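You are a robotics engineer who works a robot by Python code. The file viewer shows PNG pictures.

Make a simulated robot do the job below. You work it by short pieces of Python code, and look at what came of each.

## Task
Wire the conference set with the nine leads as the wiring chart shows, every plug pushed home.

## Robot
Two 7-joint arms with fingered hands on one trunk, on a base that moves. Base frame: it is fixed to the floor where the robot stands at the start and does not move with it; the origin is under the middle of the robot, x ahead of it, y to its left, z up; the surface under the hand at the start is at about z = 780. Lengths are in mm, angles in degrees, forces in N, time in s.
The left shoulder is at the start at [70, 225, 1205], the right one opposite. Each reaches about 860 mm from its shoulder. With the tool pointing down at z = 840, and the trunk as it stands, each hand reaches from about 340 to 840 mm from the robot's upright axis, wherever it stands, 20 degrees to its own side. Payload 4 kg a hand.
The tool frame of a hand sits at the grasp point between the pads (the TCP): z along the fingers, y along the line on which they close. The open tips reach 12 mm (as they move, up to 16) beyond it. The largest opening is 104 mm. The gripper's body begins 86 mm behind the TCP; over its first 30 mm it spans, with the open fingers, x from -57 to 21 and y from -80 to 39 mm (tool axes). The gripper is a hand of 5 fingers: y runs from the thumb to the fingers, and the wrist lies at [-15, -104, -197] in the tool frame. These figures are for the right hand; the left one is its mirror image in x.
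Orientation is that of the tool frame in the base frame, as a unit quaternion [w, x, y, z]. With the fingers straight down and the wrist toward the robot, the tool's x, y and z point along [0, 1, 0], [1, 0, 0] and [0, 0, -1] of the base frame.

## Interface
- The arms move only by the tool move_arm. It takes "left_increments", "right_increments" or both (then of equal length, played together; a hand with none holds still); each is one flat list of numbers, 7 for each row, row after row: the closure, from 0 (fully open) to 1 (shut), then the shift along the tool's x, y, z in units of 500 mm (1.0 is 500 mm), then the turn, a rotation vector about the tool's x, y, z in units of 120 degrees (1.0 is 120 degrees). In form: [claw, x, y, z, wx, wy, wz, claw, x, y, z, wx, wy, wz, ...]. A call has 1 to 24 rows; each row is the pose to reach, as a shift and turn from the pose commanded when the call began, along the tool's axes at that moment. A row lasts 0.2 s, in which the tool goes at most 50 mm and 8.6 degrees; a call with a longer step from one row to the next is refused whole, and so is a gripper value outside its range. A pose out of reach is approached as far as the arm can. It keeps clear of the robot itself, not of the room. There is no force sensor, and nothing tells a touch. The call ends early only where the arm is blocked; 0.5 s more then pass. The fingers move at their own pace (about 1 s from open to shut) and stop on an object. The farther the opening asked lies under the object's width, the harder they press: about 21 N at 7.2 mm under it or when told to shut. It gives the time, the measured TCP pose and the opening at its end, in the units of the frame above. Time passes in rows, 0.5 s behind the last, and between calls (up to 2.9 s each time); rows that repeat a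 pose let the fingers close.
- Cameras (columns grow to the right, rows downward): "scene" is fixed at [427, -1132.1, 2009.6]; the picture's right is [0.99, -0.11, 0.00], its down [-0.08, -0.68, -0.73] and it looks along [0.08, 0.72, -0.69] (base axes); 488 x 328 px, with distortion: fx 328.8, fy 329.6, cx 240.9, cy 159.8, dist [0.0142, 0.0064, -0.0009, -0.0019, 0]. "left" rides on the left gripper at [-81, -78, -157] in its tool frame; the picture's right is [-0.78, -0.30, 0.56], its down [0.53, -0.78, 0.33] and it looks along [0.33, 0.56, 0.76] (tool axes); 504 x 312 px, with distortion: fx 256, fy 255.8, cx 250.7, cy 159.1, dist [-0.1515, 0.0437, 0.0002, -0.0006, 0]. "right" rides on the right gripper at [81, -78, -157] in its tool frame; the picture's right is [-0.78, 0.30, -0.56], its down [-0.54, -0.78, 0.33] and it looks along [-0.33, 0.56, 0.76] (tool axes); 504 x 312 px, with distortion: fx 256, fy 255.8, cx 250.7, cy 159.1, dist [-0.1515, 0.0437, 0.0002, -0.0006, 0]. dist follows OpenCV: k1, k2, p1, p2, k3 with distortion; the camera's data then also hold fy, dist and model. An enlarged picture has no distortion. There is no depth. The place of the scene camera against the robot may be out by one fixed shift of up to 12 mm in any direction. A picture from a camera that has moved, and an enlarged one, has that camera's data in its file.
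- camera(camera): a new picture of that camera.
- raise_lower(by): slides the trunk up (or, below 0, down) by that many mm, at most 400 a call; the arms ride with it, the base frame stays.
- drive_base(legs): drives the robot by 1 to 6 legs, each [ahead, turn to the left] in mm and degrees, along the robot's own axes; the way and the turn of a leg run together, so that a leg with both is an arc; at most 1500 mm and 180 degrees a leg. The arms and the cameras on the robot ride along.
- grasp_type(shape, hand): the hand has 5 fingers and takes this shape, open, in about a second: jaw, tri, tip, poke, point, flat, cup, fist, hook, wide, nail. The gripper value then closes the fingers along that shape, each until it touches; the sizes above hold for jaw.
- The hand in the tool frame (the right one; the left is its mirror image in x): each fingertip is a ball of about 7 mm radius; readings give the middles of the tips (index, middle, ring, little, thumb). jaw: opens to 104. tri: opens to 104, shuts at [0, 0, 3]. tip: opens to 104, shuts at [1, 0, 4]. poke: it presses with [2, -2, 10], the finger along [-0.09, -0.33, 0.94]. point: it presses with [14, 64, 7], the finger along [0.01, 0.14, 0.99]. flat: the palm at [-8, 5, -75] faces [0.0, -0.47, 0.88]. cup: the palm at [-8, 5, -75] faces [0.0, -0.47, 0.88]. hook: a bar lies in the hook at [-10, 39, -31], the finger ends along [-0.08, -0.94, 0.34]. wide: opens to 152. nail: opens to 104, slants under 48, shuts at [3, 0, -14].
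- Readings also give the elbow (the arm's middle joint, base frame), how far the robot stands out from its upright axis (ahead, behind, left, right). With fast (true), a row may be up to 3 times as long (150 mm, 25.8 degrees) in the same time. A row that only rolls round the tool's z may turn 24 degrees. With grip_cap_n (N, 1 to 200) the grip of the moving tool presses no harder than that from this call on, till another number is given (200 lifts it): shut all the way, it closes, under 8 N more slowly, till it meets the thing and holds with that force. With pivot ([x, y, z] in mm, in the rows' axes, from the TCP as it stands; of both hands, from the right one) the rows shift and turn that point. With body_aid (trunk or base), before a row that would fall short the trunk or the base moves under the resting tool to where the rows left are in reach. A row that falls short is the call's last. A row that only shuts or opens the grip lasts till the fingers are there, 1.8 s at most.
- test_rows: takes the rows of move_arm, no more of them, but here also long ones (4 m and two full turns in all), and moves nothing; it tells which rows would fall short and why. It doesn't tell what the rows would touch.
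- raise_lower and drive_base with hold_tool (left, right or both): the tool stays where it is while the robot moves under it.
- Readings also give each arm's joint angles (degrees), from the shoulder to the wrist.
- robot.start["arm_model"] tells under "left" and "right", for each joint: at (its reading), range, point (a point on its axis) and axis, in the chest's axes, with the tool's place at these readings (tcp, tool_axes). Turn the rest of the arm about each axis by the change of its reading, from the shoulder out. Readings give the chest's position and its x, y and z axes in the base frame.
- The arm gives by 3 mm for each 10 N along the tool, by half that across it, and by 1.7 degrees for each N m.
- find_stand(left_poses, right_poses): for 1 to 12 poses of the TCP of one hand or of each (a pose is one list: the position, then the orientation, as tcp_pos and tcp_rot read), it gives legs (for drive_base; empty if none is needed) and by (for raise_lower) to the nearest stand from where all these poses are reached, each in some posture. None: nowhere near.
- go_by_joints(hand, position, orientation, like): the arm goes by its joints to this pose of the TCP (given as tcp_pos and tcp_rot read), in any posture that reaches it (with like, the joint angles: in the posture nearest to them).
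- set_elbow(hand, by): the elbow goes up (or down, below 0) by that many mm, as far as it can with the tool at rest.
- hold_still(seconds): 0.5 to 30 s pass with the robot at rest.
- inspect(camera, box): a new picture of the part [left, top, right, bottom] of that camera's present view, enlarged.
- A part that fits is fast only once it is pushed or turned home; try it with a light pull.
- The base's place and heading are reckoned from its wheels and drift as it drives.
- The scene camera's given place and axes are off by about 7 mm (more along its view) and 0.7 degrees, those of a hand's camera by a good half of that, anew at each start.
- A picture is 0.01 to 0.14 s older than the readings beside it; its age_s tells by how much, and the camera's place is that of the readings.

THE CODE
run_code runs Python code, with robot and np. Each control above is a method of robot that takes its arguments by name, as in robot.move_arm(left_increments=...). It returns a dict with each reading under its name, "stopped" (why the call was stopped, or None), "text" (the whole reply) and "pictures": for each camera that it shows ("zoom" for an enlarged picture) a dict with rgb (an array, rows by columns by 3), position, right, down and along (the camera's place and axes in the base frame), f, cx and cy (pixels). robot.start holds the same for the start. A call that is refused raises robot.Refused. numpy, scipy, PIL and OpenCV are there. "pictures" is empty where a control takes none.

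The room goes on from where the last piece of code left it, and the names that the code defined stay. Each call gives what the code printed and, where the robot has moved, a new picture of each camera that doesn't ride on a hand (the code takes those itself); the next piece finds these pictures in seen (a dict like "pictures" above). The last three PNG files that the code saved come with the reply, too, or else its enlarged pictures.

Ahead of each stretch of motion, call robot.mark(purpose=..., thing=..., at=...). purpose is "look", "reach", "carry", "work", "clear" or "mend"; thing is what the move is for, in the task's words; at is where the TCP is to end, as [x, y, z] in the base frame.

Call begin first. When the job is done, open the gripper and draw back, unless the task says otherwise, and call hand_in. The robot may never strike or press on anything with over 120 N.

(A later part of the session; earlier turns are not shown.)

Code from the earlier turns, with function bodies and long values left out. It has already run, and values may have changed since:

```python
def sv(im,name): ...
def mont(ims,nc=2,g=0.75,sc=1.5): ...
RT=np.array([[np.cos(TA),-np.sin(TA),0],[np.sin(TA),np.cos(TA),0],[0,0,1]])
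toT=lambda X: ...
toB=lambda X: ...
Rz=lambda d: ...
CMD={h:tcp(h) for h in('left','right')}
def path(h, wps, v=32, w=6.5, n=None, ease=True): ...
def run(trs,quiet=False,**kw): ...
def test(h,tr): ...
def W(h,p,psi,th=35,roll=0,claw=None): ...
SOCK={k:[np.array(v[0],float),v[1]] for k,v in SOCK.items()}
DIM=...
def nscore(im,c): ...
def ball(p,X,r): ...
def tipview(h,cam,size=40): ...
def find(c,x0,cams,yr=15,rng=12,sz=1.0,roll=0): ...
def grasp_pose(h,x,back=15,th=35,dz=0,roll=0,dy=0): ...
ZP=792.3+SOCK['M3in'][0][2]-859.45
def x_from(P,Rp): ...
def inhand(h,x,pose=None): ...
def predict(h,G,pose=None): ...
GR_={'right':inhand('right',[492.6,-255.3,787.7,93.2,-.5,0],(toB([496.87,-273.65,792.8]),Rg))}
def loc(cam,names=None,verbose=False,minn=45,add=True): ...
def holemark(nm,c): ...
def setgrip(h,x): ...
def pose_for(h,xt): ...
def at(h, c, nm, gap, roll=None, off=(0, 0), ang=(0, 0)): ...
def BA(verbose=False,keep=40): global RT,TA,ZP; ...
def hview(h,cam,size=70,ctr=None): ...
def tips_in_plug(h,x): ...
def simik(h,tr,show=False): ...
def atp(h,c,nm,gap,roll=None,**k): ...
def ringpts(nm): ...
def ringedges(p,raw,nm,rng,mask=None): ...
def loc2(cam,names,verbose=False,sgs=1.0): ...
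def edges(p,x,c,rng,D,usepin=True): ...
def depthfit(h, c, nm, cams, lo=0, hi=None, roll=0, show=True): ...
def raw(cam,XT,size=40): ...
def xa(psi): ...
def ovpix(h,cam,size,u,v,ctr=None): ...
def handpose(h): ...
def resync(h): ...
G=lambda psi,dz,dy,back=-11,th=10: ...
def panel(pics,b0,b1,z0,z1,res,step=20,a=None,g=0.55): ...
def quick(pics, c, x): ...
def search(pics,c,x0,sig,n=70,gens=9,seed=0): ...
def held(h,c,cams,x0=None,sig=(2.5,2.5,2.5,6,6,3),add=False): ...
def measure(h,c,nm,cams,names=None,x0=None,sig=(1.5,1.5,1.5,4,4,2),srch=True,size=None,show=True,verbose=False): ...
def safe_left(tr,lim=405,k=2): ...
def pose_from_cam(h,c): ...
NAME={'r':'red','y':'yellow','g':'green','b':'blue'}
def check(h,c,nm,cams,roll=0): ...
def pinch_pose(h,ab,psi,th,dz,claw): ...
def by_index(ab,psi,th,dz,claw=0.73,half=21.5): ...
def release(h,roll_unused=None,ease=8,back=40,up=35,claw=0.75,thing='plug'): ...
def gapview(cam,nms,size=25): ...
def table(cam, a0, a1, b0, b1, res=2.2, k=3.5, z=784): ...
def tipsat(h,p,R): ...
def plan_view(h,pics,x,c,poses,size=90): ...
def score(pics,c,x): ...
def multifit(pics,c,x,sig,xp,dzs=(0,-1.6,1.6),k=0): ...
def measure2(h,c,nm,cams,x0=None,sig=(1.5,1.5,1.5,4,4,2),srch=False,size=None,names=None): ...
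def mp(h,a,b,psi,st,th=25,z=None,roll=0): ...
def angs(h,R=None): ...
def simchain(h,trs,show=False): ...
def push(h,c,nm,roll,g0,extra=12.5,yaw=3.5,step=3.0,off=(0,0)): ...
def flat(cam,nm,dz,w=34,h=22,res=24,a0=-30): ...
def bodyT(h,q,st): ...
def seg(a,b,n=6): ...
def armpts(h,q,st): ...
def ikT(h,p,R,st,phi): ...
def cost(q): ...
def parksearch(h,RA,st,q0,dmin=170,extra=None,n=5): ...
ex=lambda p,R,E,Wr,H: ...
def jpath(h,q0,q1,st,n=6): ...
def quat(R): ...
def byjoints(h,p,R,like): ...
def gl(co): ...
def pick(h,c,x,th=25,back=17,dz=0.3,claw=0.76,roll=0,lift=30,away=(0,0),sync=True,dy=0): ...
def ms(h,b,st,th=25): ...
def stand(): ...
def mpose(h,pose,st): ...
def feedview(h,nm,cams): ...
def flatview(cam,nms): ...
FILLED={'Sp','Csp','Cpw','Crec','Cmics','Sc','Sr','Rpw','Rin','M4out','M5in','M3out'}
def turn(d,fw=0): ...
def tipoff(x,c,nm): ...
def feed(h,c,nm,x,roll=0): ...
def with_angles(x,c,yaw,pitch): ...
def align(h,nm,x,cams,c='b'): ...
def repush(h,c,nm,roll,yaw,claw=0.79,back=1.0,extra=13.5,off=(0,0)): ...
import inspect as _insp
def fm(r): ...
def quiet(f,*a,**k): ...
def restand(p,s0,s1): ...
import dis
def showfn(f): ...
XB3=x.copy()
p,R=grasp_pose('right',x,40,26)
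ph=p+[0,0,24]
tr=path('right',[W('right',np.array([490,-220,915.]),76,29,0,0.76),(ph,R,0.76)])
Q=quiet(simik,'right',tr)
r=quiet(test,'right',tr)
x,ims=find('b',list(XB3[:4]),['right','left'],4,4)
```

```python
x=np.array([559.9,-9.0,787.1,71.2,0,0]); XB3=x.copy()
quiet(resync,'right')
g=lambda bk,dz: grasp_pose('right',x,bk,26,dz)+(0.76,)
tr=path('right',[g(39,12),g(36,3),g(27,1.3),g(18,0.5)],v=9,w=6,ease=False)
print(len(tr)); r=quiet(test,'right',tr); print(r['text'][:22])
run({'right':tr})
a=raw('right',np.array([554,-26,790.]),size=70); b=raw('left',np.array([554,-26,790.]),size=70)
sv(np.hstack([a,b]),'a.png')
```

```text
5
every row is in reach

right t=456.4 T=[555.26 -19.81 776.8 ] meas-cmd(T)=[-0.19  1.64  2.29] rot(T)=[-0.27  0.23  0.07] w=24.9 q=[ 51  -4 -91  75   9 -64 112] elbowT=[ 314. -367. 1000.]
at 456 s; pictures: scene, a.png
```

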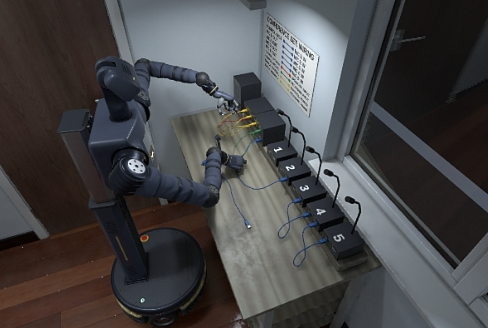

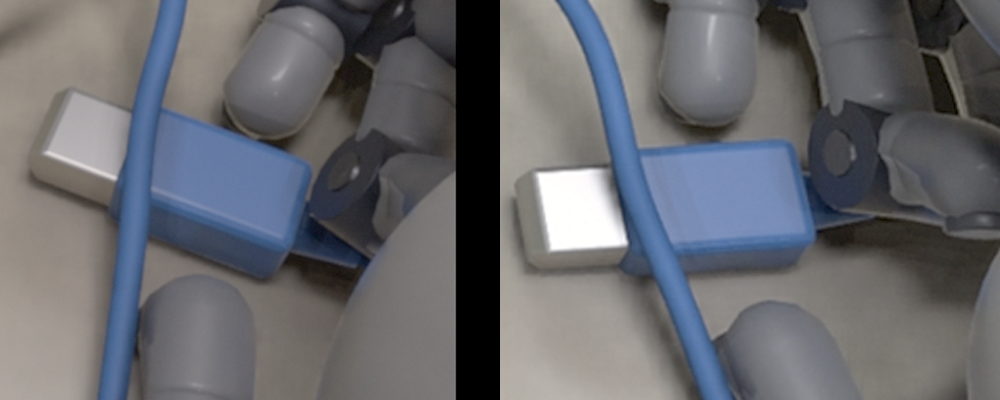

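```python
def close_and_draw(h,c,x,backd=34,lift=30):
    p,R=CMD[h][0].copy(),CMD[h][1].copy()
    run({h:[(p,R,1.0)]},grip_cap_n=8)
    xs=x+[0,0,0.5,0,0,0]
    GR_[h]=inhand(h,xs,(p+[0,0,1.0],R))
    d=RT@Rz(x[3])@np.array([1.,0,0])
    ks=[(0.1,0.08),(0.35,0.13),(0.7,0.2),(1.0,0.45),(1.15,1.0)]
    end=p-d*backd*1.15+[0,0,lift]
    robot.mark(purpose='carry',thing=NAME[c]+' lead',at=[float(v) for v in end])
    run({h:[(p,R,1.0)]+[(p-d*backd*a+[0,0,lift*b],R,1.0) for a,b in ks]},grip_cap_n=200)
close_and_draw('right','b',XB3)
xx=held('right','b',['right','left'])
print(xx)
```

```text
right t=457.8 T=[556.62 -19.32 775.4 ] meas-cmd(T)=[1.16 2.13 0.89] rot(T)=[-0.32  0.08  0.03] w=12.1 q=[ 51  -4 -91  75   9 -64 112] elbowT=[ 314. -367. 1000.]
right t=459.6 T=[543.24 -58.77 804.9 ] meas-cmd(T)=[ 0.38 -0.3   0.39] rot(T)=[-0.32  0.08  0.03] w=7.6 q=[ 52   4 -90  88  11 -70 111] elbowT=[ 313. -411. 1006.]
plug [543.1  -44.54 816.14  76.7   -2.85   4.36] +- [0.07 0.08 0.2  0.41 0.91 1.11] [49, 42, 52, 42] moved [-4.2   1.47 -0.46  5.5  -2.85  4.36]
tips in plug [-16.37 -14.35   1.33 -17.67  11.1    1.93]
(array([543.1 , -44.54, 816.14,  76.7 ,  -2.85,   4.36]), [array([[[147, 138, 128],
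        [147, 138, 127],
        [146, 138, 127],
        ...,
        [ 67,  66,  70],
        [ 64,  63,  68],
        [ 62,  62,  67]],

       [[146, 138, 128],
        [146, 138, 127],
        [146, 138, 127],
        ...,
        [ 64,  63,  68],
        [ 63,  62,  67],
        [ 62,  62,  66]],

       [[147, 139, 129],
        [147, 138, 127],
        [147, 138, 127],
        ...,
        [ 62,  62,  66],
        [ 62,  62,  66],
        [ 60,  60,  64]],

       ...,

       [[153, 145, 137],
        [152, 144, 137],
        [151, 143, 136],
        ...,
        [ 96,  93,  92],
        [ 97,  95,  93],
        [ 97,  95,  93]],

       [[153, 145, 136],
        [153, 145, 137],
        [153, 145, 137],
        ...,
        [ 96,  93,  91],
        [ 97,  94,  92],
        [ 97,  94,  93]],

       [[153, 145, 136],
        [153, 145, 137],
        [153, 145, 137],
        ...,
        [ 96,  93,  91],
        [ 97,  93,  92],
        [ 97,  94,  92]]], shape=(400, 500, 3), dtype=uint8), array([[[159, 154, 145],
        [159, 154, 145],
        [159, 154, 145],
        ...,
        [ 76,  76,  81],
        [ 78,  78,  82],
        [ 79,  79,  83]],

       [[159, 154, 145],
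        [159, 154, 145],
        [159, 154, 145],
        ...,
        [ 76,  76,  81],
        [ 76,  76,  81],
        [ 78,  78,  82]],

       [[159, 153, 144],
        [159, 154, 145],
        [159, 154, 145],
        ...,
        [ 75,  76,  80],
        [ 75,  75,  81],
        [ 75,  76,  81]],

       ...,

       [[155, 149, 140],
        [155, 149, 140],
        [156, 149, 141],
        ...,
        [ 45,  45,  51],
        [ 45,  45,  51],
        [ 45,  44,  51]],

       [[155, 149, 140],
        [156, 150, 141],
        [156, 150, 141],
        ...,
        [ 45,  45,  52],
        [ 45,  45,  51],
        [ 44,  45,  51]],

       [[155, 150, 141],
        [156, 150, 141],
        [157, 151, 142],
        ...,
        [ 44,  45,  51],
        [ 44,  45,  51],
        [ 44,  45,  51]]], shape=(400, 500, 3), dtype=uint8)])
at 460 s; pictures: scene, 5487_zoom.png, 5488_zoom.png, 5489_zoom.png
```

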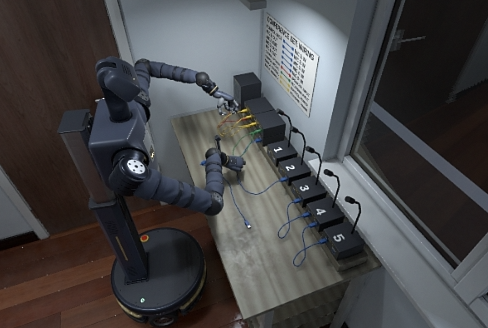

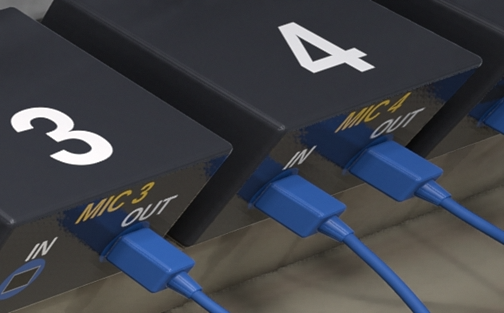

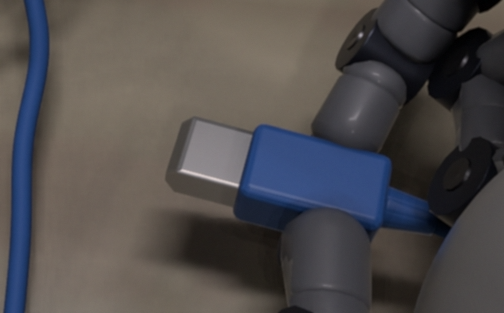

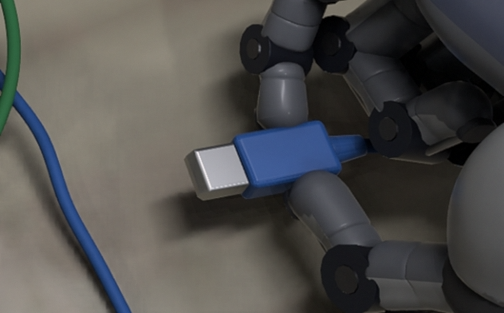

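```python
x=xx[0].copy(); x[4:]*=0.6; setgrip('right',x)
goal=atp('right','b','M3in',12,0)
tr=path('right',[W('right',np.array([550,-150,870.]),58,26,0,1.0),W('right',np.array([600,-290,885.]),22,26,0,1.0),atp('right','b','M3in',45,0)[:2]+(1.0,),goal])
Q=quiet(simik,'right',tr); print(len(tr),Q[:,:7].min(0).round(),Q[:,:7].max(0).round(),Q[-1].round())
r=quiet(test,'right',tr+[atp('right','b','M3in',-26,0,ang=(-4,0))]); print(r['text'][:200])
tl=path('left',[W('left',np.array([555,-20,990.]),-103,33,0,0.76)],n=len(tr)-4)
tl=[(CMD['left'][0],CMD['left'][1],0.76)]*4+tl
Ql=quiet(simik,'left',tl); print(len(tl),Ql[:,8].max(),Ql[-1].round()); print(quiet(test,'left',tl)['text'][:22])
print(toT(goal[0]), angs('right',goal[1]))
```

```text
17 [  53.    4.  -89.   58.    8. -104.  112.] [ 58.  19. -70. 104.  14. -71. 144.] [  58.    4.  -70.   58.    9.  -97.  142.  337. -420. 1039.  586. -238. 1005.]
every row is in reach
right fingertips at the last pose, as now bent (base frame): [[782.0, -186.0, 857.0], [748.0, -173.0, 891.0], [730.0, -173.0, 889.0], [717.0, -173.0, 888.0], [777.0, -162.0, 857.
17 397.8697131291011 [  45.   70.  -49.  121.   71.  -47.   55.  286.  361. 1125.  480.  120. 1147.]
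every row is in reach

[ 681.05 -359.31  842.65] [-5.5 28.  -2.4]
at 460 s; pictures: scene
```

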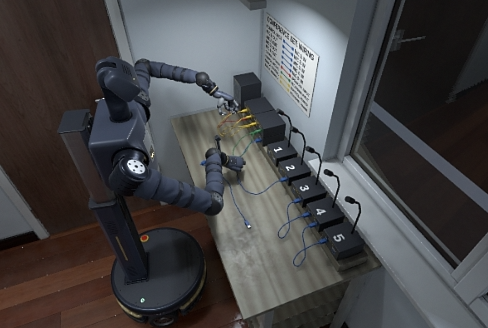

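```python
robot.mark(purpose='carry',thing='blue lead to MIC 3 IN',at=[float(v) for v in goal[0]])
run({'right':tr,'left':tl})
x=measure2('right','b','M3in',['right','left','scene'],srch=True,sig=(2,2,2,5,4,2))
print(x)
```

```text
right t=463.4 T=[ 680.44 -359.19  843.7 ] meas-cmd(T)=[-0.62  0.13  1.05] rot(T)=[-0.3   0.22  0.01] w=8.0 q=[ 58   4 -70  58   8 -98 142] elbowT=[ 337. -418. 1039.]
left t=463.4 T=[555.85 -20.78 989.6 ] meas-cmd(T)=[ 0.85 -0.78 -0.4 ] rot(T)=[0.1  0.18 0.18] w=25.4 q=[ 44  70 -49 121  70 -48  56] elbowT=[ 289.  360. 1124.]
starts [(151, np.float64(855.9)), (151, np.float64(855.9)), (150, np.float64(855.9))]
all: plug [ 693.82 -358.92  855.87   -9.41   -0.66   -0.29] +- [0.07 0.08 0.12] tip [-12.67  -5.3    1.19] edges [47, 38, 0, 35, 22, 35] rings [4, 4, 7] moved [-0.49 -3.11  1.34 -9.41 -0.66 -0.29]
  tips in plug [-16.3  -13.66   1.1  -17.16  12.23   2.5 ]
[ 693.82 -358.92  855.87   -9.41   -0.66   -0.29]
at 463 s; pictures: scene, a.png
```

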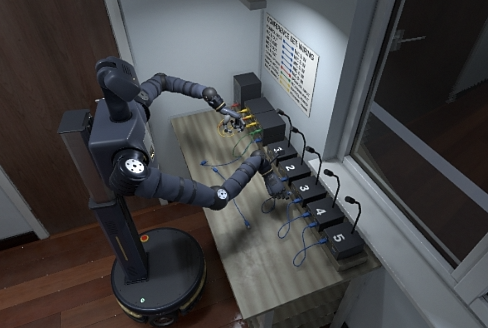

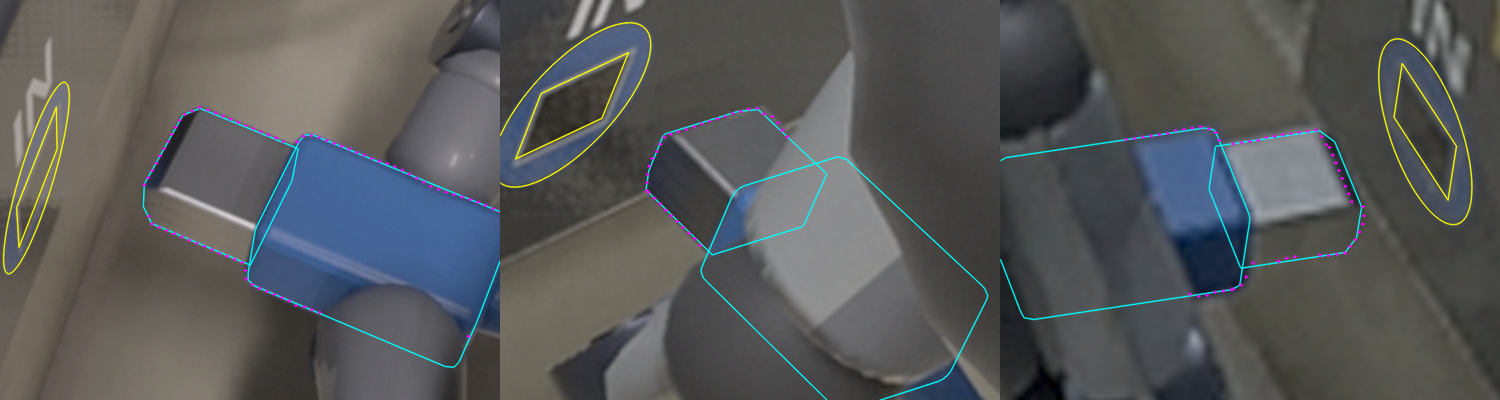

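```python
x=align('right','M3in',x,['right','left','scene'])
print(x)
```

```text
right t=464.7 T=[ 691.92 -357.27  843.  ] meas-cmd(T)=[0.2  0.97 1.84] rot(T)=[-0.07 -0.22 -0.19] w=8.0 q=[ 58   8 -72  62   9 -91 138] elbowT=[ 330. -443. 1040.]
starts [(154, np.float64(854.9)), (153, np.float64(854.9)), (156, np.float64(854.9))]
all: plug [ 704.38 -354.25  854.9     1.97    0.04   -0.93] +- [0.08 0.1  0.14] tip [-1.93  2.02  0.38] edges [48, 37, 18, 37, 8, 38] rings [5, 5, 7] moved [ 0.28  1.56  0.37  1.97  0.04 -0.93]
  tips in plug [-16.36 -13.79   1.26 -17.54  12.53   2.78]
NOT FED
[ 704.38 -354.25  854.9     1.97    0.04   -0.93]
at 465 s; pictures: scene, a.png
```

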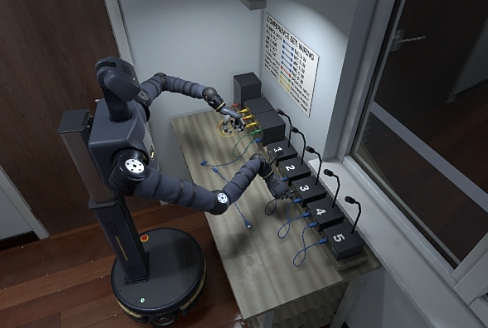

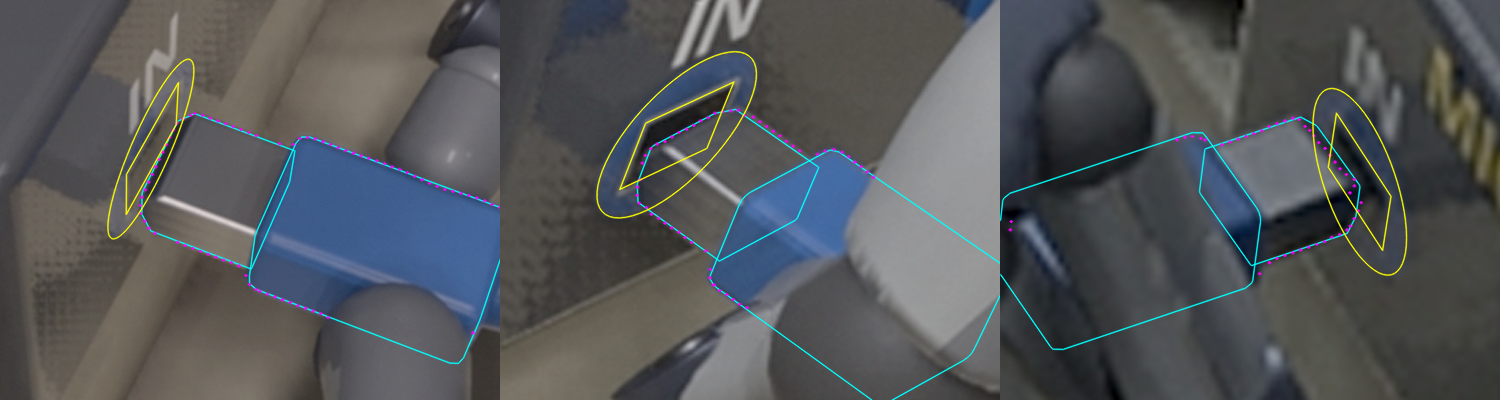

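```python
x2=x.copy(); x2[1]=SOCK['M3in'][0][1]+0.8*(x[1]-SOCK['M3in'][0][1]); x2[3]*=0.8
x=align('right','M3in',x2,['right','left','scene'])
print(x)
```

```text
right t=465.3 T=[ 690.93 -358.36  841.7 ] meas-cmd(T)=[-0.41  0.61  0.94] rot(T)=[-0.1  -0.03 -0.03] w=8.0 q=[ 58   8 -72  61   9 -91 138] elbowT=[ 329. -437. 1043.]
starts [(156, np.float64(853.6)), (155, np.float64(853.6)), (159, np.float64(853.6))]
all: plug [ 703.67 -355.99  853.64    1.3     1.13   -0.02] +- [0.07 0.09 0.13] tip [-2.63  0.12 -0.62] edges [48, 37, 14, 35, 13, 38] rings [5, 5, 7] moved [-0.43 -0.18 -0.88  1.3   1.13 -0.02]
  tips in plug [-16.66 -13.36   1.65 -17.48  12.99   3.05]
right t=466.5 T=[ 698.36 -358.33  842.6 ] meas-cmd(T)=[-2.3   0.18  0.71] rot(T)=[-0.35 -0.04 -0.15] w=8.0 q=[ 59   5 -71  56  10 -91 137] elbowT=[ 341. -425. 1048.]
[ 703.67 -355.99  853.64    1.3     1.13   -0.02]
at 467 s; pictures: scene, a.png, b.png
```

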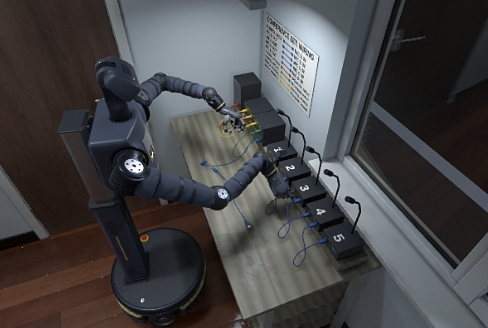

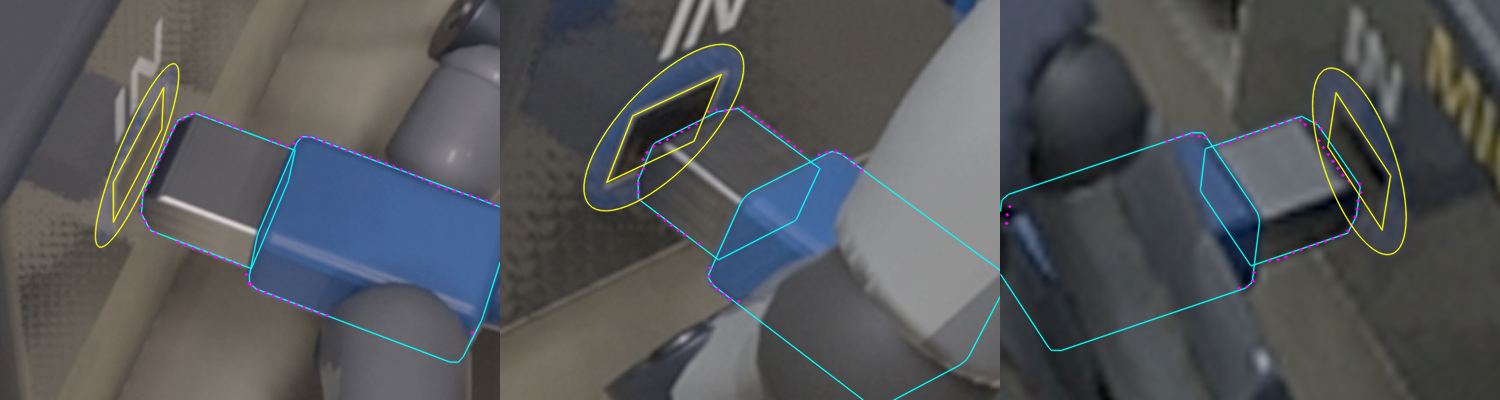

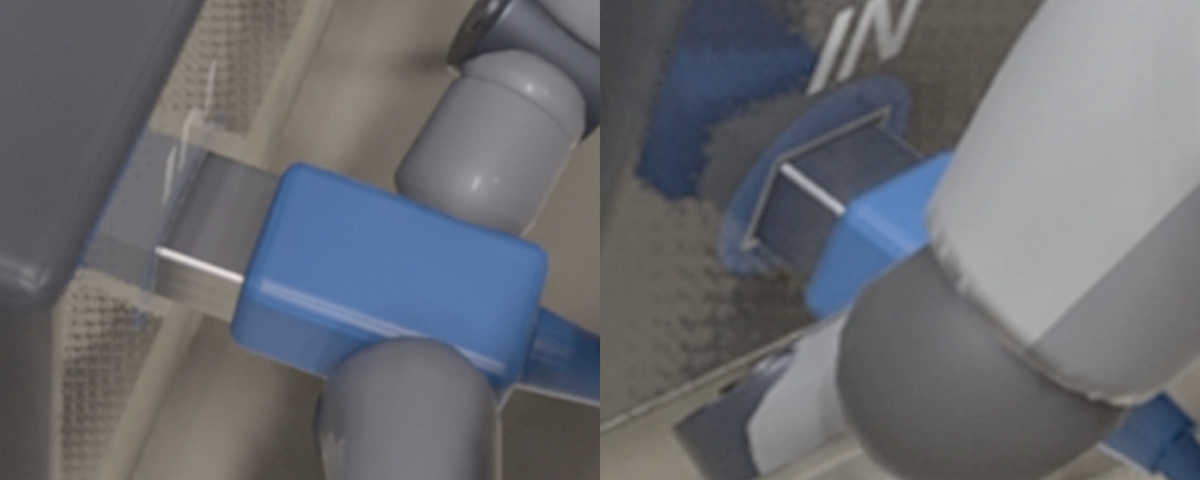

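```python
push('right','b','M3in',0,-7,extra=12.5,yaw=4.5)
check('right','b','M3in',['right','left'])
```

```text
right t=468.4 T=[ 713.9  -357.51  842.2 ] meas-cmd(T)=[-5.48  0.    0.31] rot(T)=[-0.04  0.23 -0.1 ] w=8.8 q=[ 62  -1 -70  44  10 -89 138] elbowT=[ 351. -390. 1056.]
M3in gap face-panel 0.68 +- 0.12 lat [-0.96 -0.46] ang [2.32 1.88 0.55] [47, 0, 15, 0]
at 468 s; pictures: scene, a.png
```

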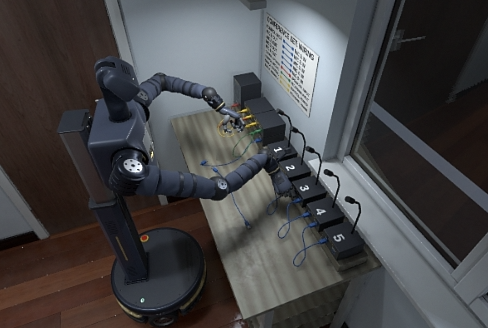

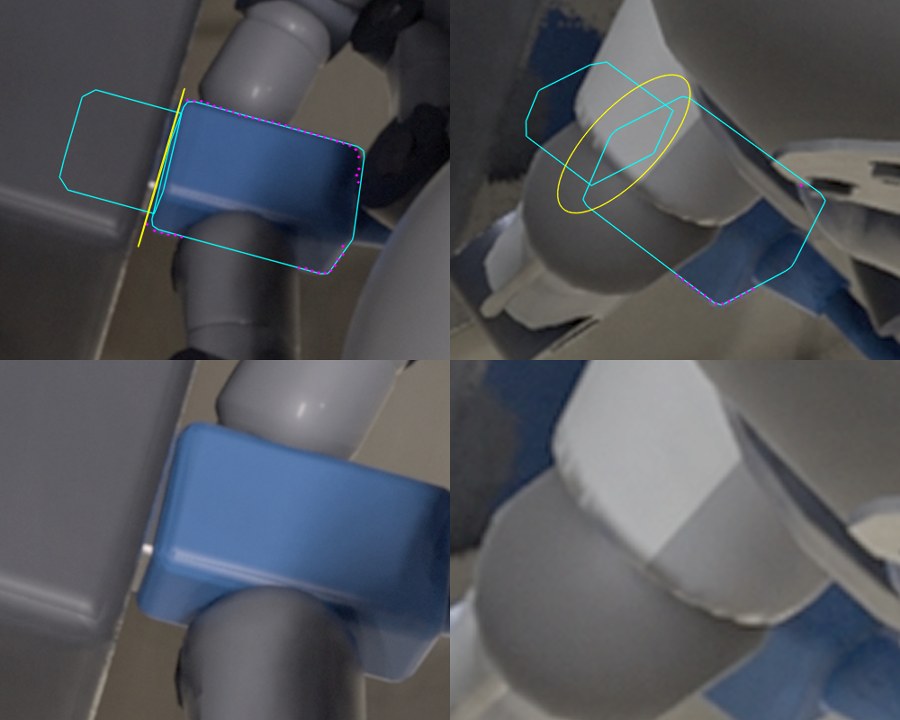

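```python
showfn(push); showfn(repush); showfn(release); showfn(atp)
print(angs('right'), GR_['right'] if 'GR_' in globals() else None)
```

```text
1: 
2: DIM c binary_sub 'Lp' binary_sub ->Lp int np ceil Lp, extra + g0 + step / call1 call1 ->n, h 'left' compare_op pop_jump_i 1 jump_forwa -1 ->s 
3: np linspace g0, Lp unary_nega extra - n 1 + call3 1 None binary_sli get_iter g_ swap build_list0 swap get_iter for_iter ->g_ atp h, c nm, g_ roll, off s, yaw * np clip g_ unary_nega Lp - 2 + extra 2 + / 0 1 call3 * 0 build_tupl2 ('off', 'ang') call7 list_appen jump_backw end_for ->tr ->g_ 
4: run h, tr build_map1 call1 return_val 
None: swap 
3: swap ->g_ reraise

1: 
2: DIM c binary_sub 'Lp' binary_sub ->Lp, h 'left' compare_op pop_jump_i 1 jump_forwa -1 ->s 
3: at h, c nm, Lp unary_nega back + roll, off ('off',) call6 unpack_seq ->p, R R None None build_slic2 2 build_tupl2 binary_sub unary_nega R None None build_slic2 2 build_tupl2 binary_sub unary_nega RT None None build_slic2 0 build_tupl2 binary_sub @ RT None None build_slic2 0 build_tupl2 binary_sub * - ->u, u np linalg norm u call1 /= ->u 
4: robot mark 'mend' NAME c binary_sub ' lead plug in ' + LABEL nm binary_sub + p toB build_list0 (8, 0, 0) list_exten call1 + get_iter v swap build_list0 swap get_iter for_iter ->v float v call1 list_appen jump_backw end_for swap ->v ('purpose', 'thing', 'at') call3 
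5: path h, p toB build_list0 (-7, 0, 0) list_exten call1 + u 11 * + R, claw build_tupl3 p, R claw build_tupl3 build_list2 14 False ('v', 'ease') call4 p, R 1.0 build_tupl3 build_list1 + ->tr 
6: tr (0.2, 0.4, 0.6, 0.8, 1) get_iter k swap build_list0 swap get_iter for_iter ->k atp h, c nm, Lp unary_nega back + extra k * - roll, off s, yaw * min 1 k 1.25 * call2 * 0 build_tupl2 ('off', 'ang') call7 list_appen jump_backw end_for swap ->k += ->tr 
7: run h, tr build_map1 200 ('grip_cap_n',) call2 return_val 
None: swap 
4: swap ->v reraise 
None: swap 
6: swap ->k reraise

1: 
2: CMD h binary_sub unpack_seq ->p0, R p0 toB ease 0 0 build_list3 call1 - ->p, R None None build_slic2 2 build_tupl2 binary_sub unary_nega R None None build_slic2 2 build_tupl2 binary_sub unary_nega RT None None build_slic2 0 build_tupl2 binary_sub @ RT None None build_slic2 0 build_tupl2 binary_sub * - ->u, u np linalg norm u call1 /= ->u 
3: p toB back unary_nega 0 0 build_list3 call1 + u, up * + ->e 
4: robot mark 'clear' thing, e get_iter v swap build_list0 swap get_iter for_iter ->v float v call1 list_appen jump_backw end_for swap ->v ('purpose', 'thing', 'at') call3 
5: p, p0 + 2 / R 1.0 build_tupl3 p, R 1.0 build_tupl3 p, R claw build_tupl3 p toB build_list0 (-6, 0, 0) list_exten call1 + u 6 * + R, claw build_tupl3 p toB back unary_nega 0.5 * 0 0 build_list3 call1 + u, up * 0.6 * + R, claw build_tupl3 e, R claw build_tupl3 build_list6 ->tr 
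6: run h, tr build_map1 call1 return_val 
None: swap 
4: swap ->v reraise

16: build_list0 at h, c nm, gap roll build_tupl5 build_map0 k dict_merge call1 list_exten 1.0 list_appen call6 return_val
[-3.5 27.5 -1.6] (array([17.12, -2.12, -5.41]), array([[ 0.89,  0.03,  0.46],
       [ 0.02, -1.  ,  0.03],
       [ 0.46, -0.02, -0.89]]))
at 468 s; pictures: none, as the robot has not moved
```

```python
Lp=DIM['b']['Lp']; print(Lp)
p0,R0=CMD['right'][0].copy(),CMD['right'][1].copy()
p1,R1=at('right','b','M3in',-Lp+0.5,0)
pe=p0-toB(np.array([5.5,0,0]))
robot.mark(purpose='mend',thing='blue lead plug in MIC 3 IN',at=[float(v) for v in p1])
print(toT(p0),toT(p1))
run({'right':[(pe,R0,1.0),(pe,R0,0.8),(p1,R1,0.8)]})
check('right','b','M3in',['right','left'])
```

```text
13.4
[ 719.38 -357.51  841.89] [ 706.55 -358.51  841.89]
right t=470.2 T=[ 707.62 -357.92  842.6 ] meas-cmd(T)=[1.07 0.58 0.71] rot(T)=[-0.17  0.05 -0.34] w=21.7 q=[ 60   4 -70  53   9 -90 136] elbowT=[ 338. -418. 1046.]
M3in gap face-panel 2.14 +- 0.13 lat [-0.05 -0.14] ang [ 1.13 -0.37 -0.12] [16, 1, 2, 0]
at 470 s; pictures: scene, a.png
```

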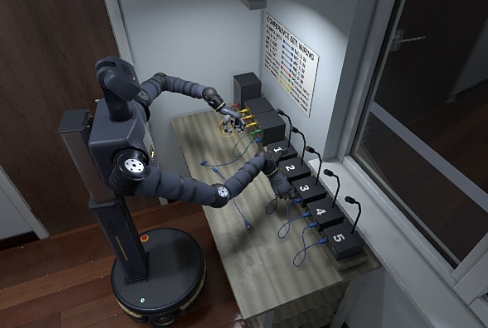

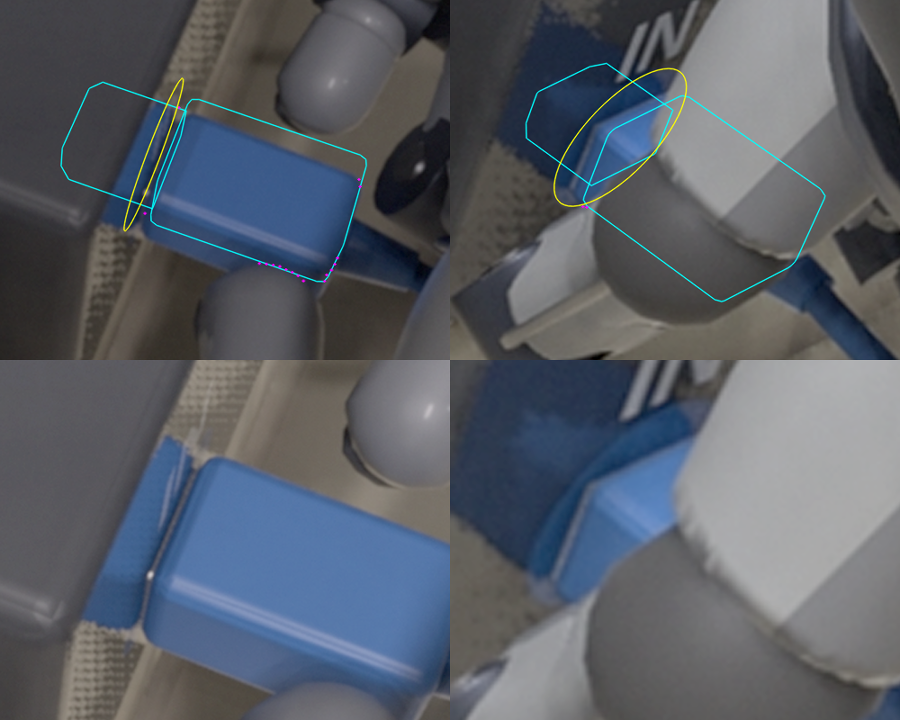

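```python
back=0.5; extra=13.5; yaw=5.5
tr=[(p1,R1,1.0)]+[atp('right','b','M3in',-Lp+back-extra*k,0,off=(0,0),ang=(-yaw*min(1,k*1.25),0)) for k in (0.2,0.4,0.6,0.8,1)]
run({'right':tr},grip_cap_n=200)
check('right','b','M3in',['right','left'])
```

```text
right t=472.5 T=[ 714.21 -357.48  843.4 ] meas-cmd(T)=[-5.64 -0.2   1.51] rot(T)=[-0.17 -0.36 -0.4 ] w=9.9 q=[ 63  -2 -74  42  14 -88 141] elbowT=[ 352. -384. 1064.]
M3in gap face-panel 0.20 +- 0.11 lat [ 1.39 -0.71] ang [-0.33  0.02  0.45] [39, 0, 14, 0]
at 473 s; pictures: scene, a.png
```

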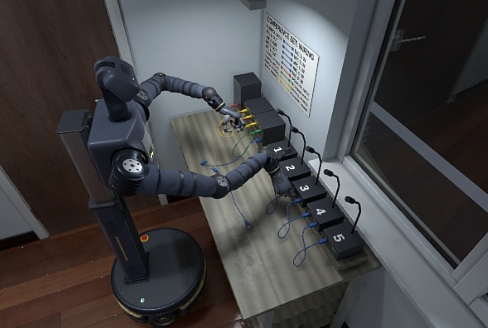

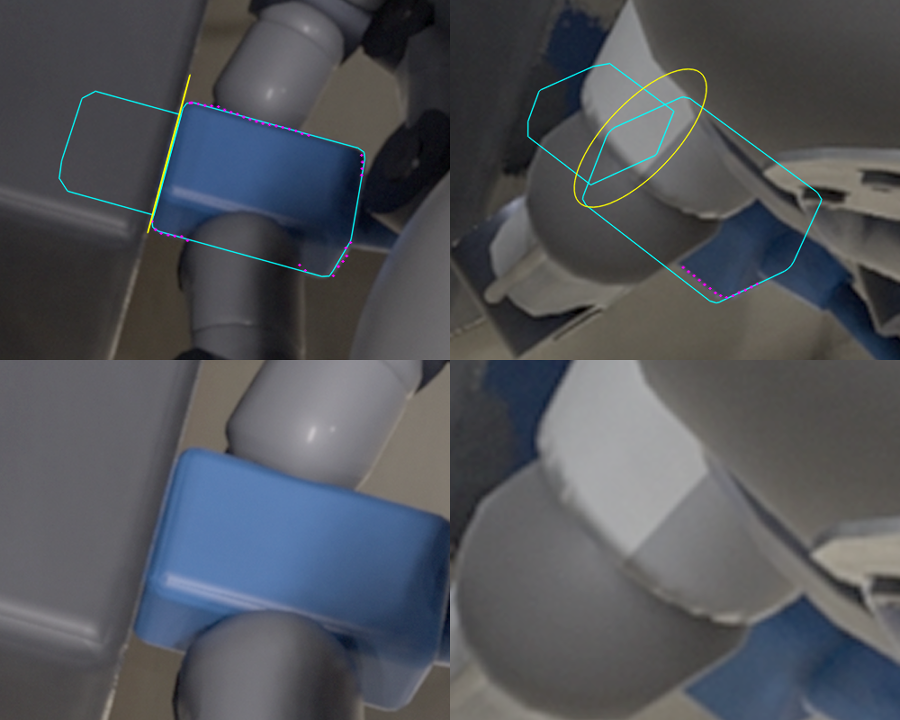

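```python
release('right',ease=6,back=40,up=32,claw=0.79,thing='blue plug in MIC 3 IN')
FILLED.add('M3in')
check('right','b','M3in',['right','left'])
flatview('right',['M3in','M2out'])
```

```text
right t=475.5 T=[ 674.32 -353.88  873.8 ] meas-cmd(T)=[ 0.47  1.23 -0.01] rot(T)=[-0.01 -0.27 -0.01] w=22.2 q=[  61    7  -73   65   14 -102  143] elbowT=[ 342. -439. 1056.]
M3in gap face-panel 0.60 +- 0.09 lat [2.15 1.43] ang [-1.31 -2.23 -0.57] [67, 0, 41, 0]
at 476 s; pictures: scene, a.png, b.png
```

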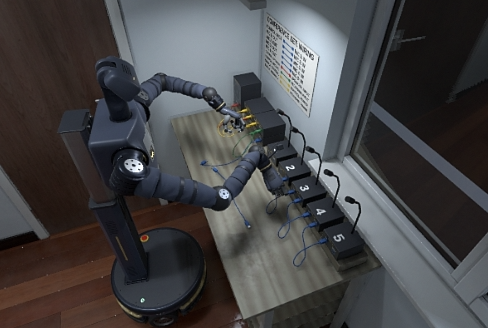

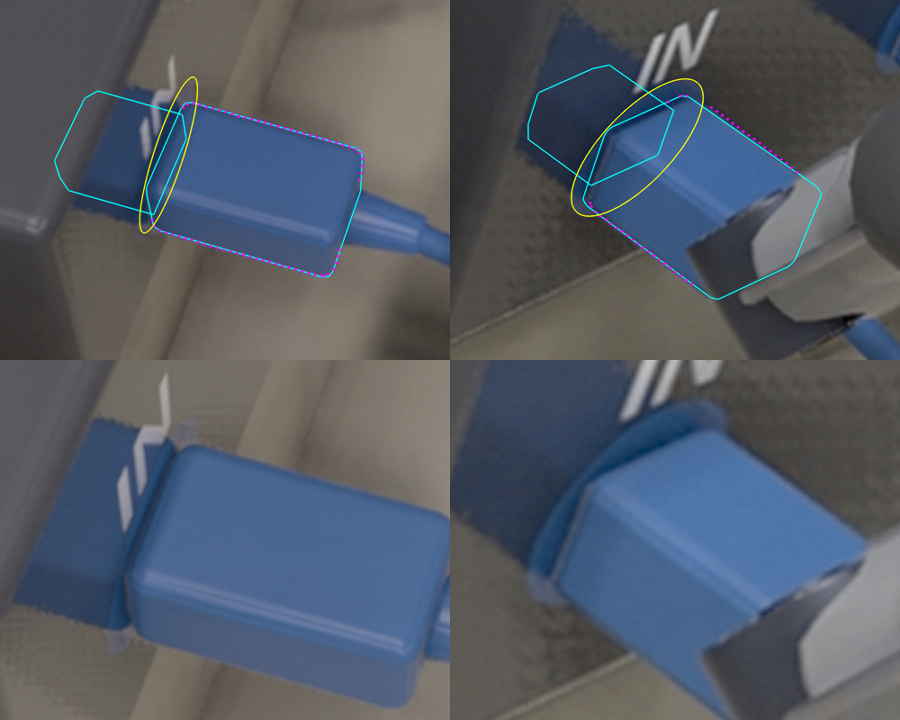

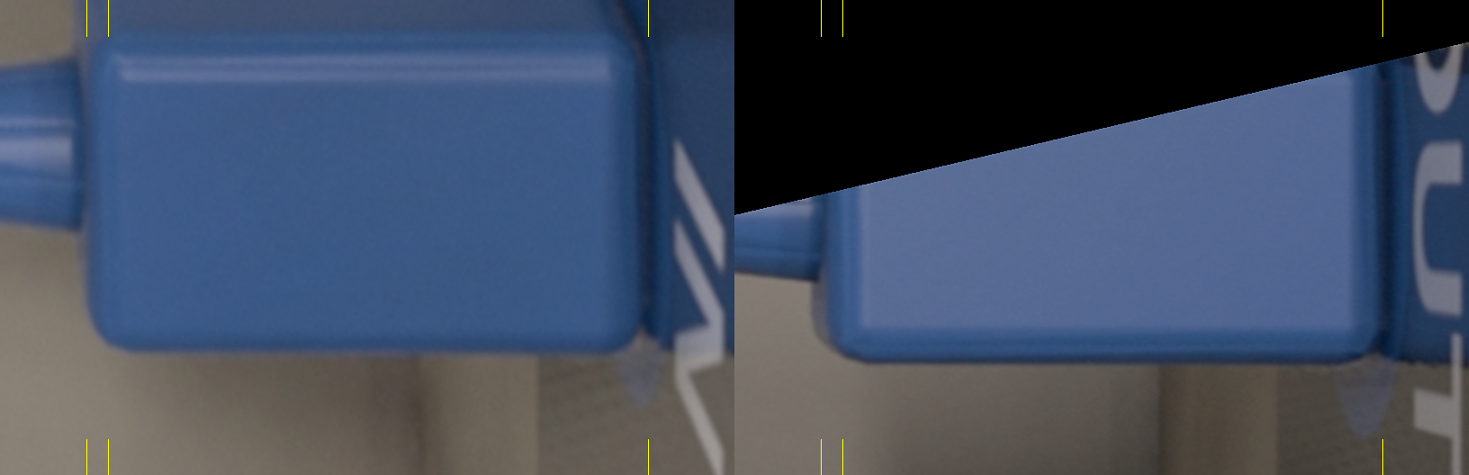

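```python
def seam(cam,nms,size=30):
    return np.hstack([raw(cam,SOCK[n][0]+[-4,0,2],size=size) for n in nms])
a=seam('right',['M2out','M3in','M3out']); b=seam('left',['M2out','M3in','M3out'])
im=np.vstack([a,b]); im=(255*(im/255.)**0.7).astype(np.uint8)
sv(im,'a.png')
```

```text
at 476 s; pictures: a.png
```

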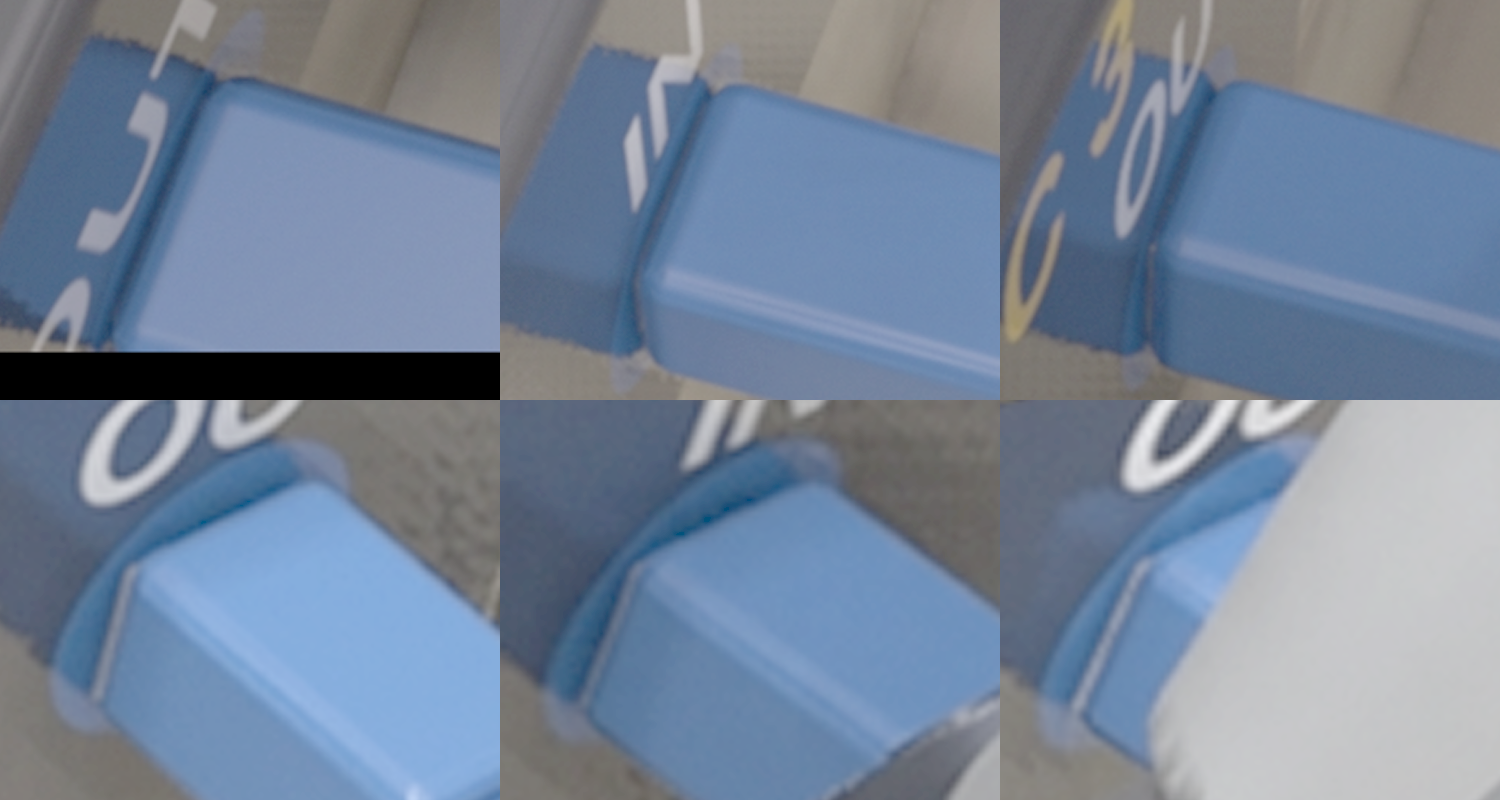

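```python
quiet(loc,'scene',add=False)
x,ims=find('b',[471,-413,ZP,-88],['scene'],8,8); XB4=x.copy(); XB4[4:]=0
im=table('scene',350,760,-520,130,res=2,k=6); sv(im,'b.png'); sv(np.hstack(ims),'a.png')
p,R=grasp_pose('left',XB4,17.5,26); ph=p+[0,0,26]
trR=path('right',[W('right',np.array([620,-420,940.]),20,30,0,0.78),W('right',np.array([500,-585,1000.]),92,33,0,0.76)])
trL=path('left',[W('left',np.array([505,-240,910.]),-95,29,0,0.76),(ph,R,0.76)])
print(len(trR),len(trL))
n=24
trL2=[(CMD['left'][0],CMD['left'][1],0.76)]*(n-len(trL))+trL
trR2=trR+[trR[-1]]*(n-len(trR))
QL=quiet(simik,'left',trL2); QR=quiet(simik,'right',trR2)
def segd(a,b,c,d):
    t=np.linspace(0,1,12)[:,None]; A=a+(b-a)*t; B=c+(d-c)*t
    return np.linalg.norm(A[:,None]-B[None],axis=2).min()
def armsep(trL,QL,trR,QR):
    out=[]
    for i in range(len(trL)):
        L=[QL[i,7:10],QL[i,10:13],toT(trL[i][0])]; Rr=[QR[i,7:10],QR[i,10:13],toT(trR[i][0])]
        Lc=toT(trL[i][0]+trL[i][1]@np.array([-81,-78,-157.])); Rc=toT(trR[i][0]+trR[i][1]@np.array([81,-78,-157.]))
        SL=[(L[0],L[1]),(L[1],L[2]),(L[1],Lc)]; SR=[(Rr[0],Rr[1]),(Rr[1],Rr[2]),(Rr[1],Rc)]
        out.append(min(segd(*s,*t) for s in SL for t in SR))
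    return np.array(out)
print(armsep(trL2,QL,trR2,QR).round())
print(QL[:,:7].min(0).round(),QL[:,:7].max(0).round(),QR[-1].round())
print(quiet(test,'left',trL)['text'][:22],quiet(test,'right',trR)['text'][:22])
```

```text
plug [ 471.22 -414.81  787.18  -86.11    0.78   -0.76] +- [0.29 0.69 0.99 0.57 1.17 1.32] [63, 35]
17 16
[237. 263. 300. 334. 359. 381. 404. 428. 443. 442. 431. 417. 404. 392. 381. 367. 349. 328. 306. 278. 252. 229. 213. 205.]
[ 38.  -4. -76.  82.  -3. -78.  55.] [ 45.  70. -49. 125.  70. -47. 103.] [  59.   76.  -62.   88.  118.  -53.   -3.   90. -690. 1169.  400. -709. 1157.]
every row is in reach
 every row is in reach
at 476 s; pictures: scene, b.png, a.png
```

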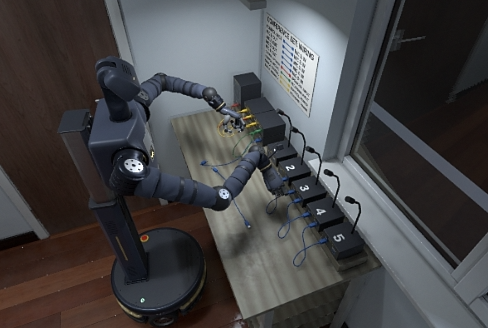

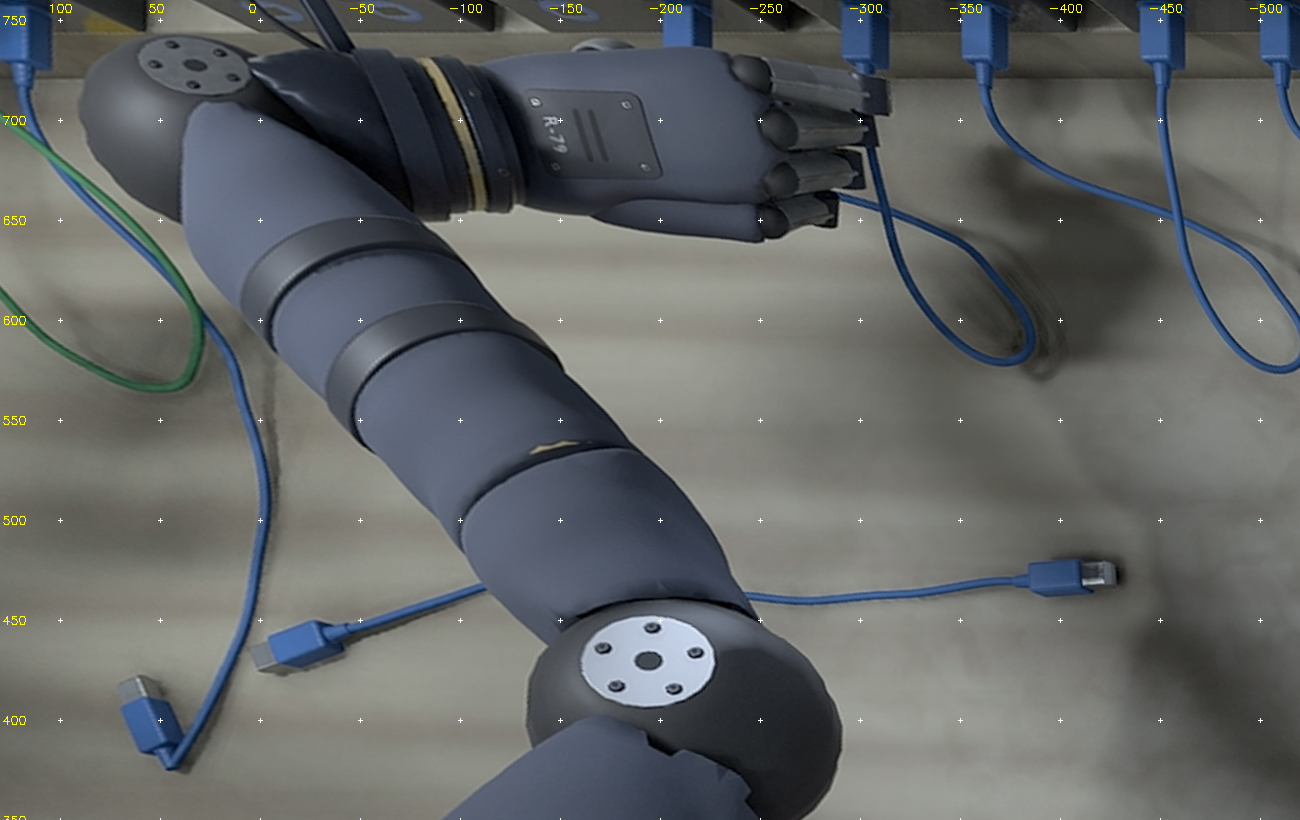

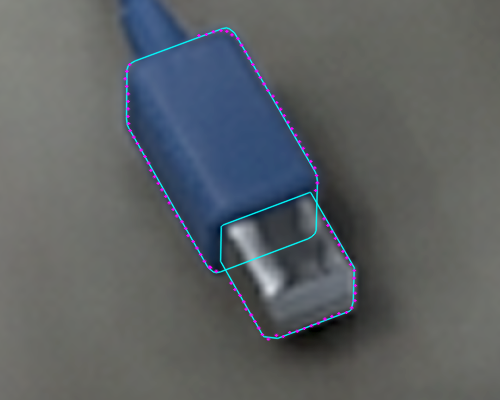

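```python
n=19
trL2=[(CMD['left'][0],CMD['left'][1],0.76)]*(n-len(trL))+trL
trR2=trR+[trR[-1]]*(n-len(trR))
QL=quiet(simik,'left',trL2); QR=quiet(simik,'right',trR2)
d=armsep(trL2,QL,trR2,QR); print(d.round()); assert d.min()>190
robot.mark(purpose='reach',thing='blue plug for MIC 1 OUT',at=[float(v) for v in p])
run({'left':trL2,'right':trR2})
quiet(loc,'left',add=False); quiet(loc,'right',add=False)
x,ims=find('b',list(XB4[:4]),['left','right'],5,5)
sv(np.hstack(ims),'a.png')
```

```text
[237. 263. 300. 324. 332. 331. 321. 310. 301. 294. 290. 288. 287. 285. 268. 249. 229. 213. 205.]
left t=480.5 T=[ 468.26 -401.88  800.6 ] meas-cmd(T)=[-1.9   0.25  0.59] rot(T)=[-0.21 -0.06 -0.29] w=25.4 q=[ 41  -3 -80  83   0 -75 106] elbowT=[344.   1. 967.]
right t=480.5 T=[ 500.31 -581.07 1001.7 ] meas-cmd(T)=[0.31 3.93 1.7 ] rot(T)=[-0.32 -0.01 -0.19] w=23.8 q=[ 59  76 -61  89 117 -52  -2] elbowT=[  89. -692. 1165.]
plug [ 471.45 -415.46  787.61  -85.44    0.53   -2.99] +- [0.07 0.06 0.17 0.24 0.62 0.7 ] [48, 42, 65, 25]
at 481 s; pictures: scene, a.png
```

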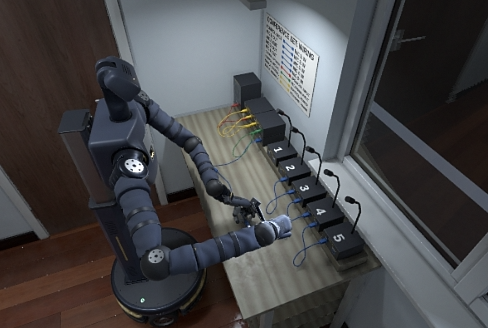

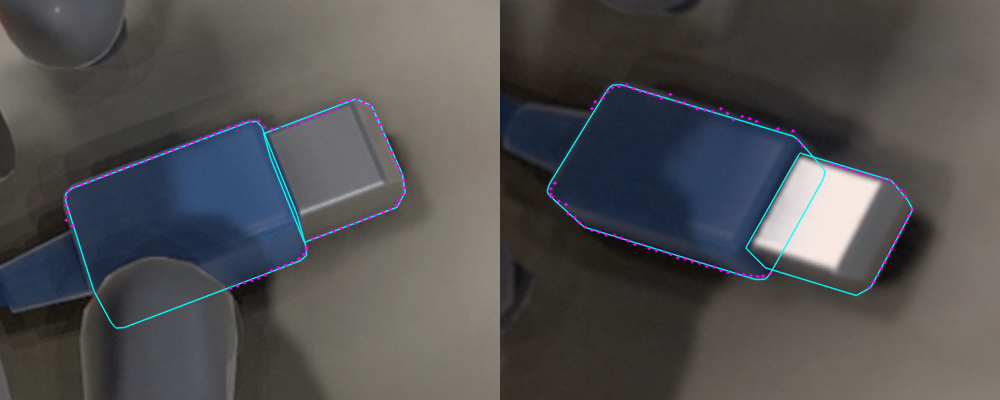

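```python
x=np.array([471.45,-415.4,787.3,-85.6,0,0])
pick('left','b',x,th=26,back=17.5,dz=0.3,lift=30,away=(4,12))
xx,ims=held('left','b',['left','right'])
sv(np.hstack(ims),'a.png')
```

```text
left q min [ 40.  -4. -81.  78.  -2. -74. 107.] max [ 41.  -4. -80.  81.  -1. -71. 108.] elbow b max -1 z min 961 end [ 40.  -4. -81.  78.  -2. -71. 108. 336.  -2. 961.]
left t=483.0 T=[ 470.76 -402.19  773.9 ] meas-cmd(T)=[ 0.49  0.55 -0.41] rot(T)=[ 0.25 -0.06  0.12] w=10.7 q=[ 44  -4 -86  79   2 -72 113] elbowT=[352.  -2. 971.]
[-3.8, 11.9, -13.7] [-3.6, -13.5, -14.8]
left t=484.3 T=[ 476.53 -390.83  804.4 ] meas-cmd(T)=[ 2.26 -0.1   0.09] rot(T)=[ 0.25 -0.06  0.12] w=8.9 q=[ 47  -1 -85  85   5 -76 112] elbowT=[365.  10. 983.]
plug [ 475.03 -405.09  817.22  -87.95    1.41   -3.61] +- [0.06 0.06 0.14 0.28 0.53 1.  ] [48, 41, 53, 35] moved [-0.42 -1.69  0.42 -2.35  1.41 -3.61]
tips in plug [-17.68  12.49   1.39 -17.89 -12.01   1.63]
at 484 s; pictures: scene, a.png
```

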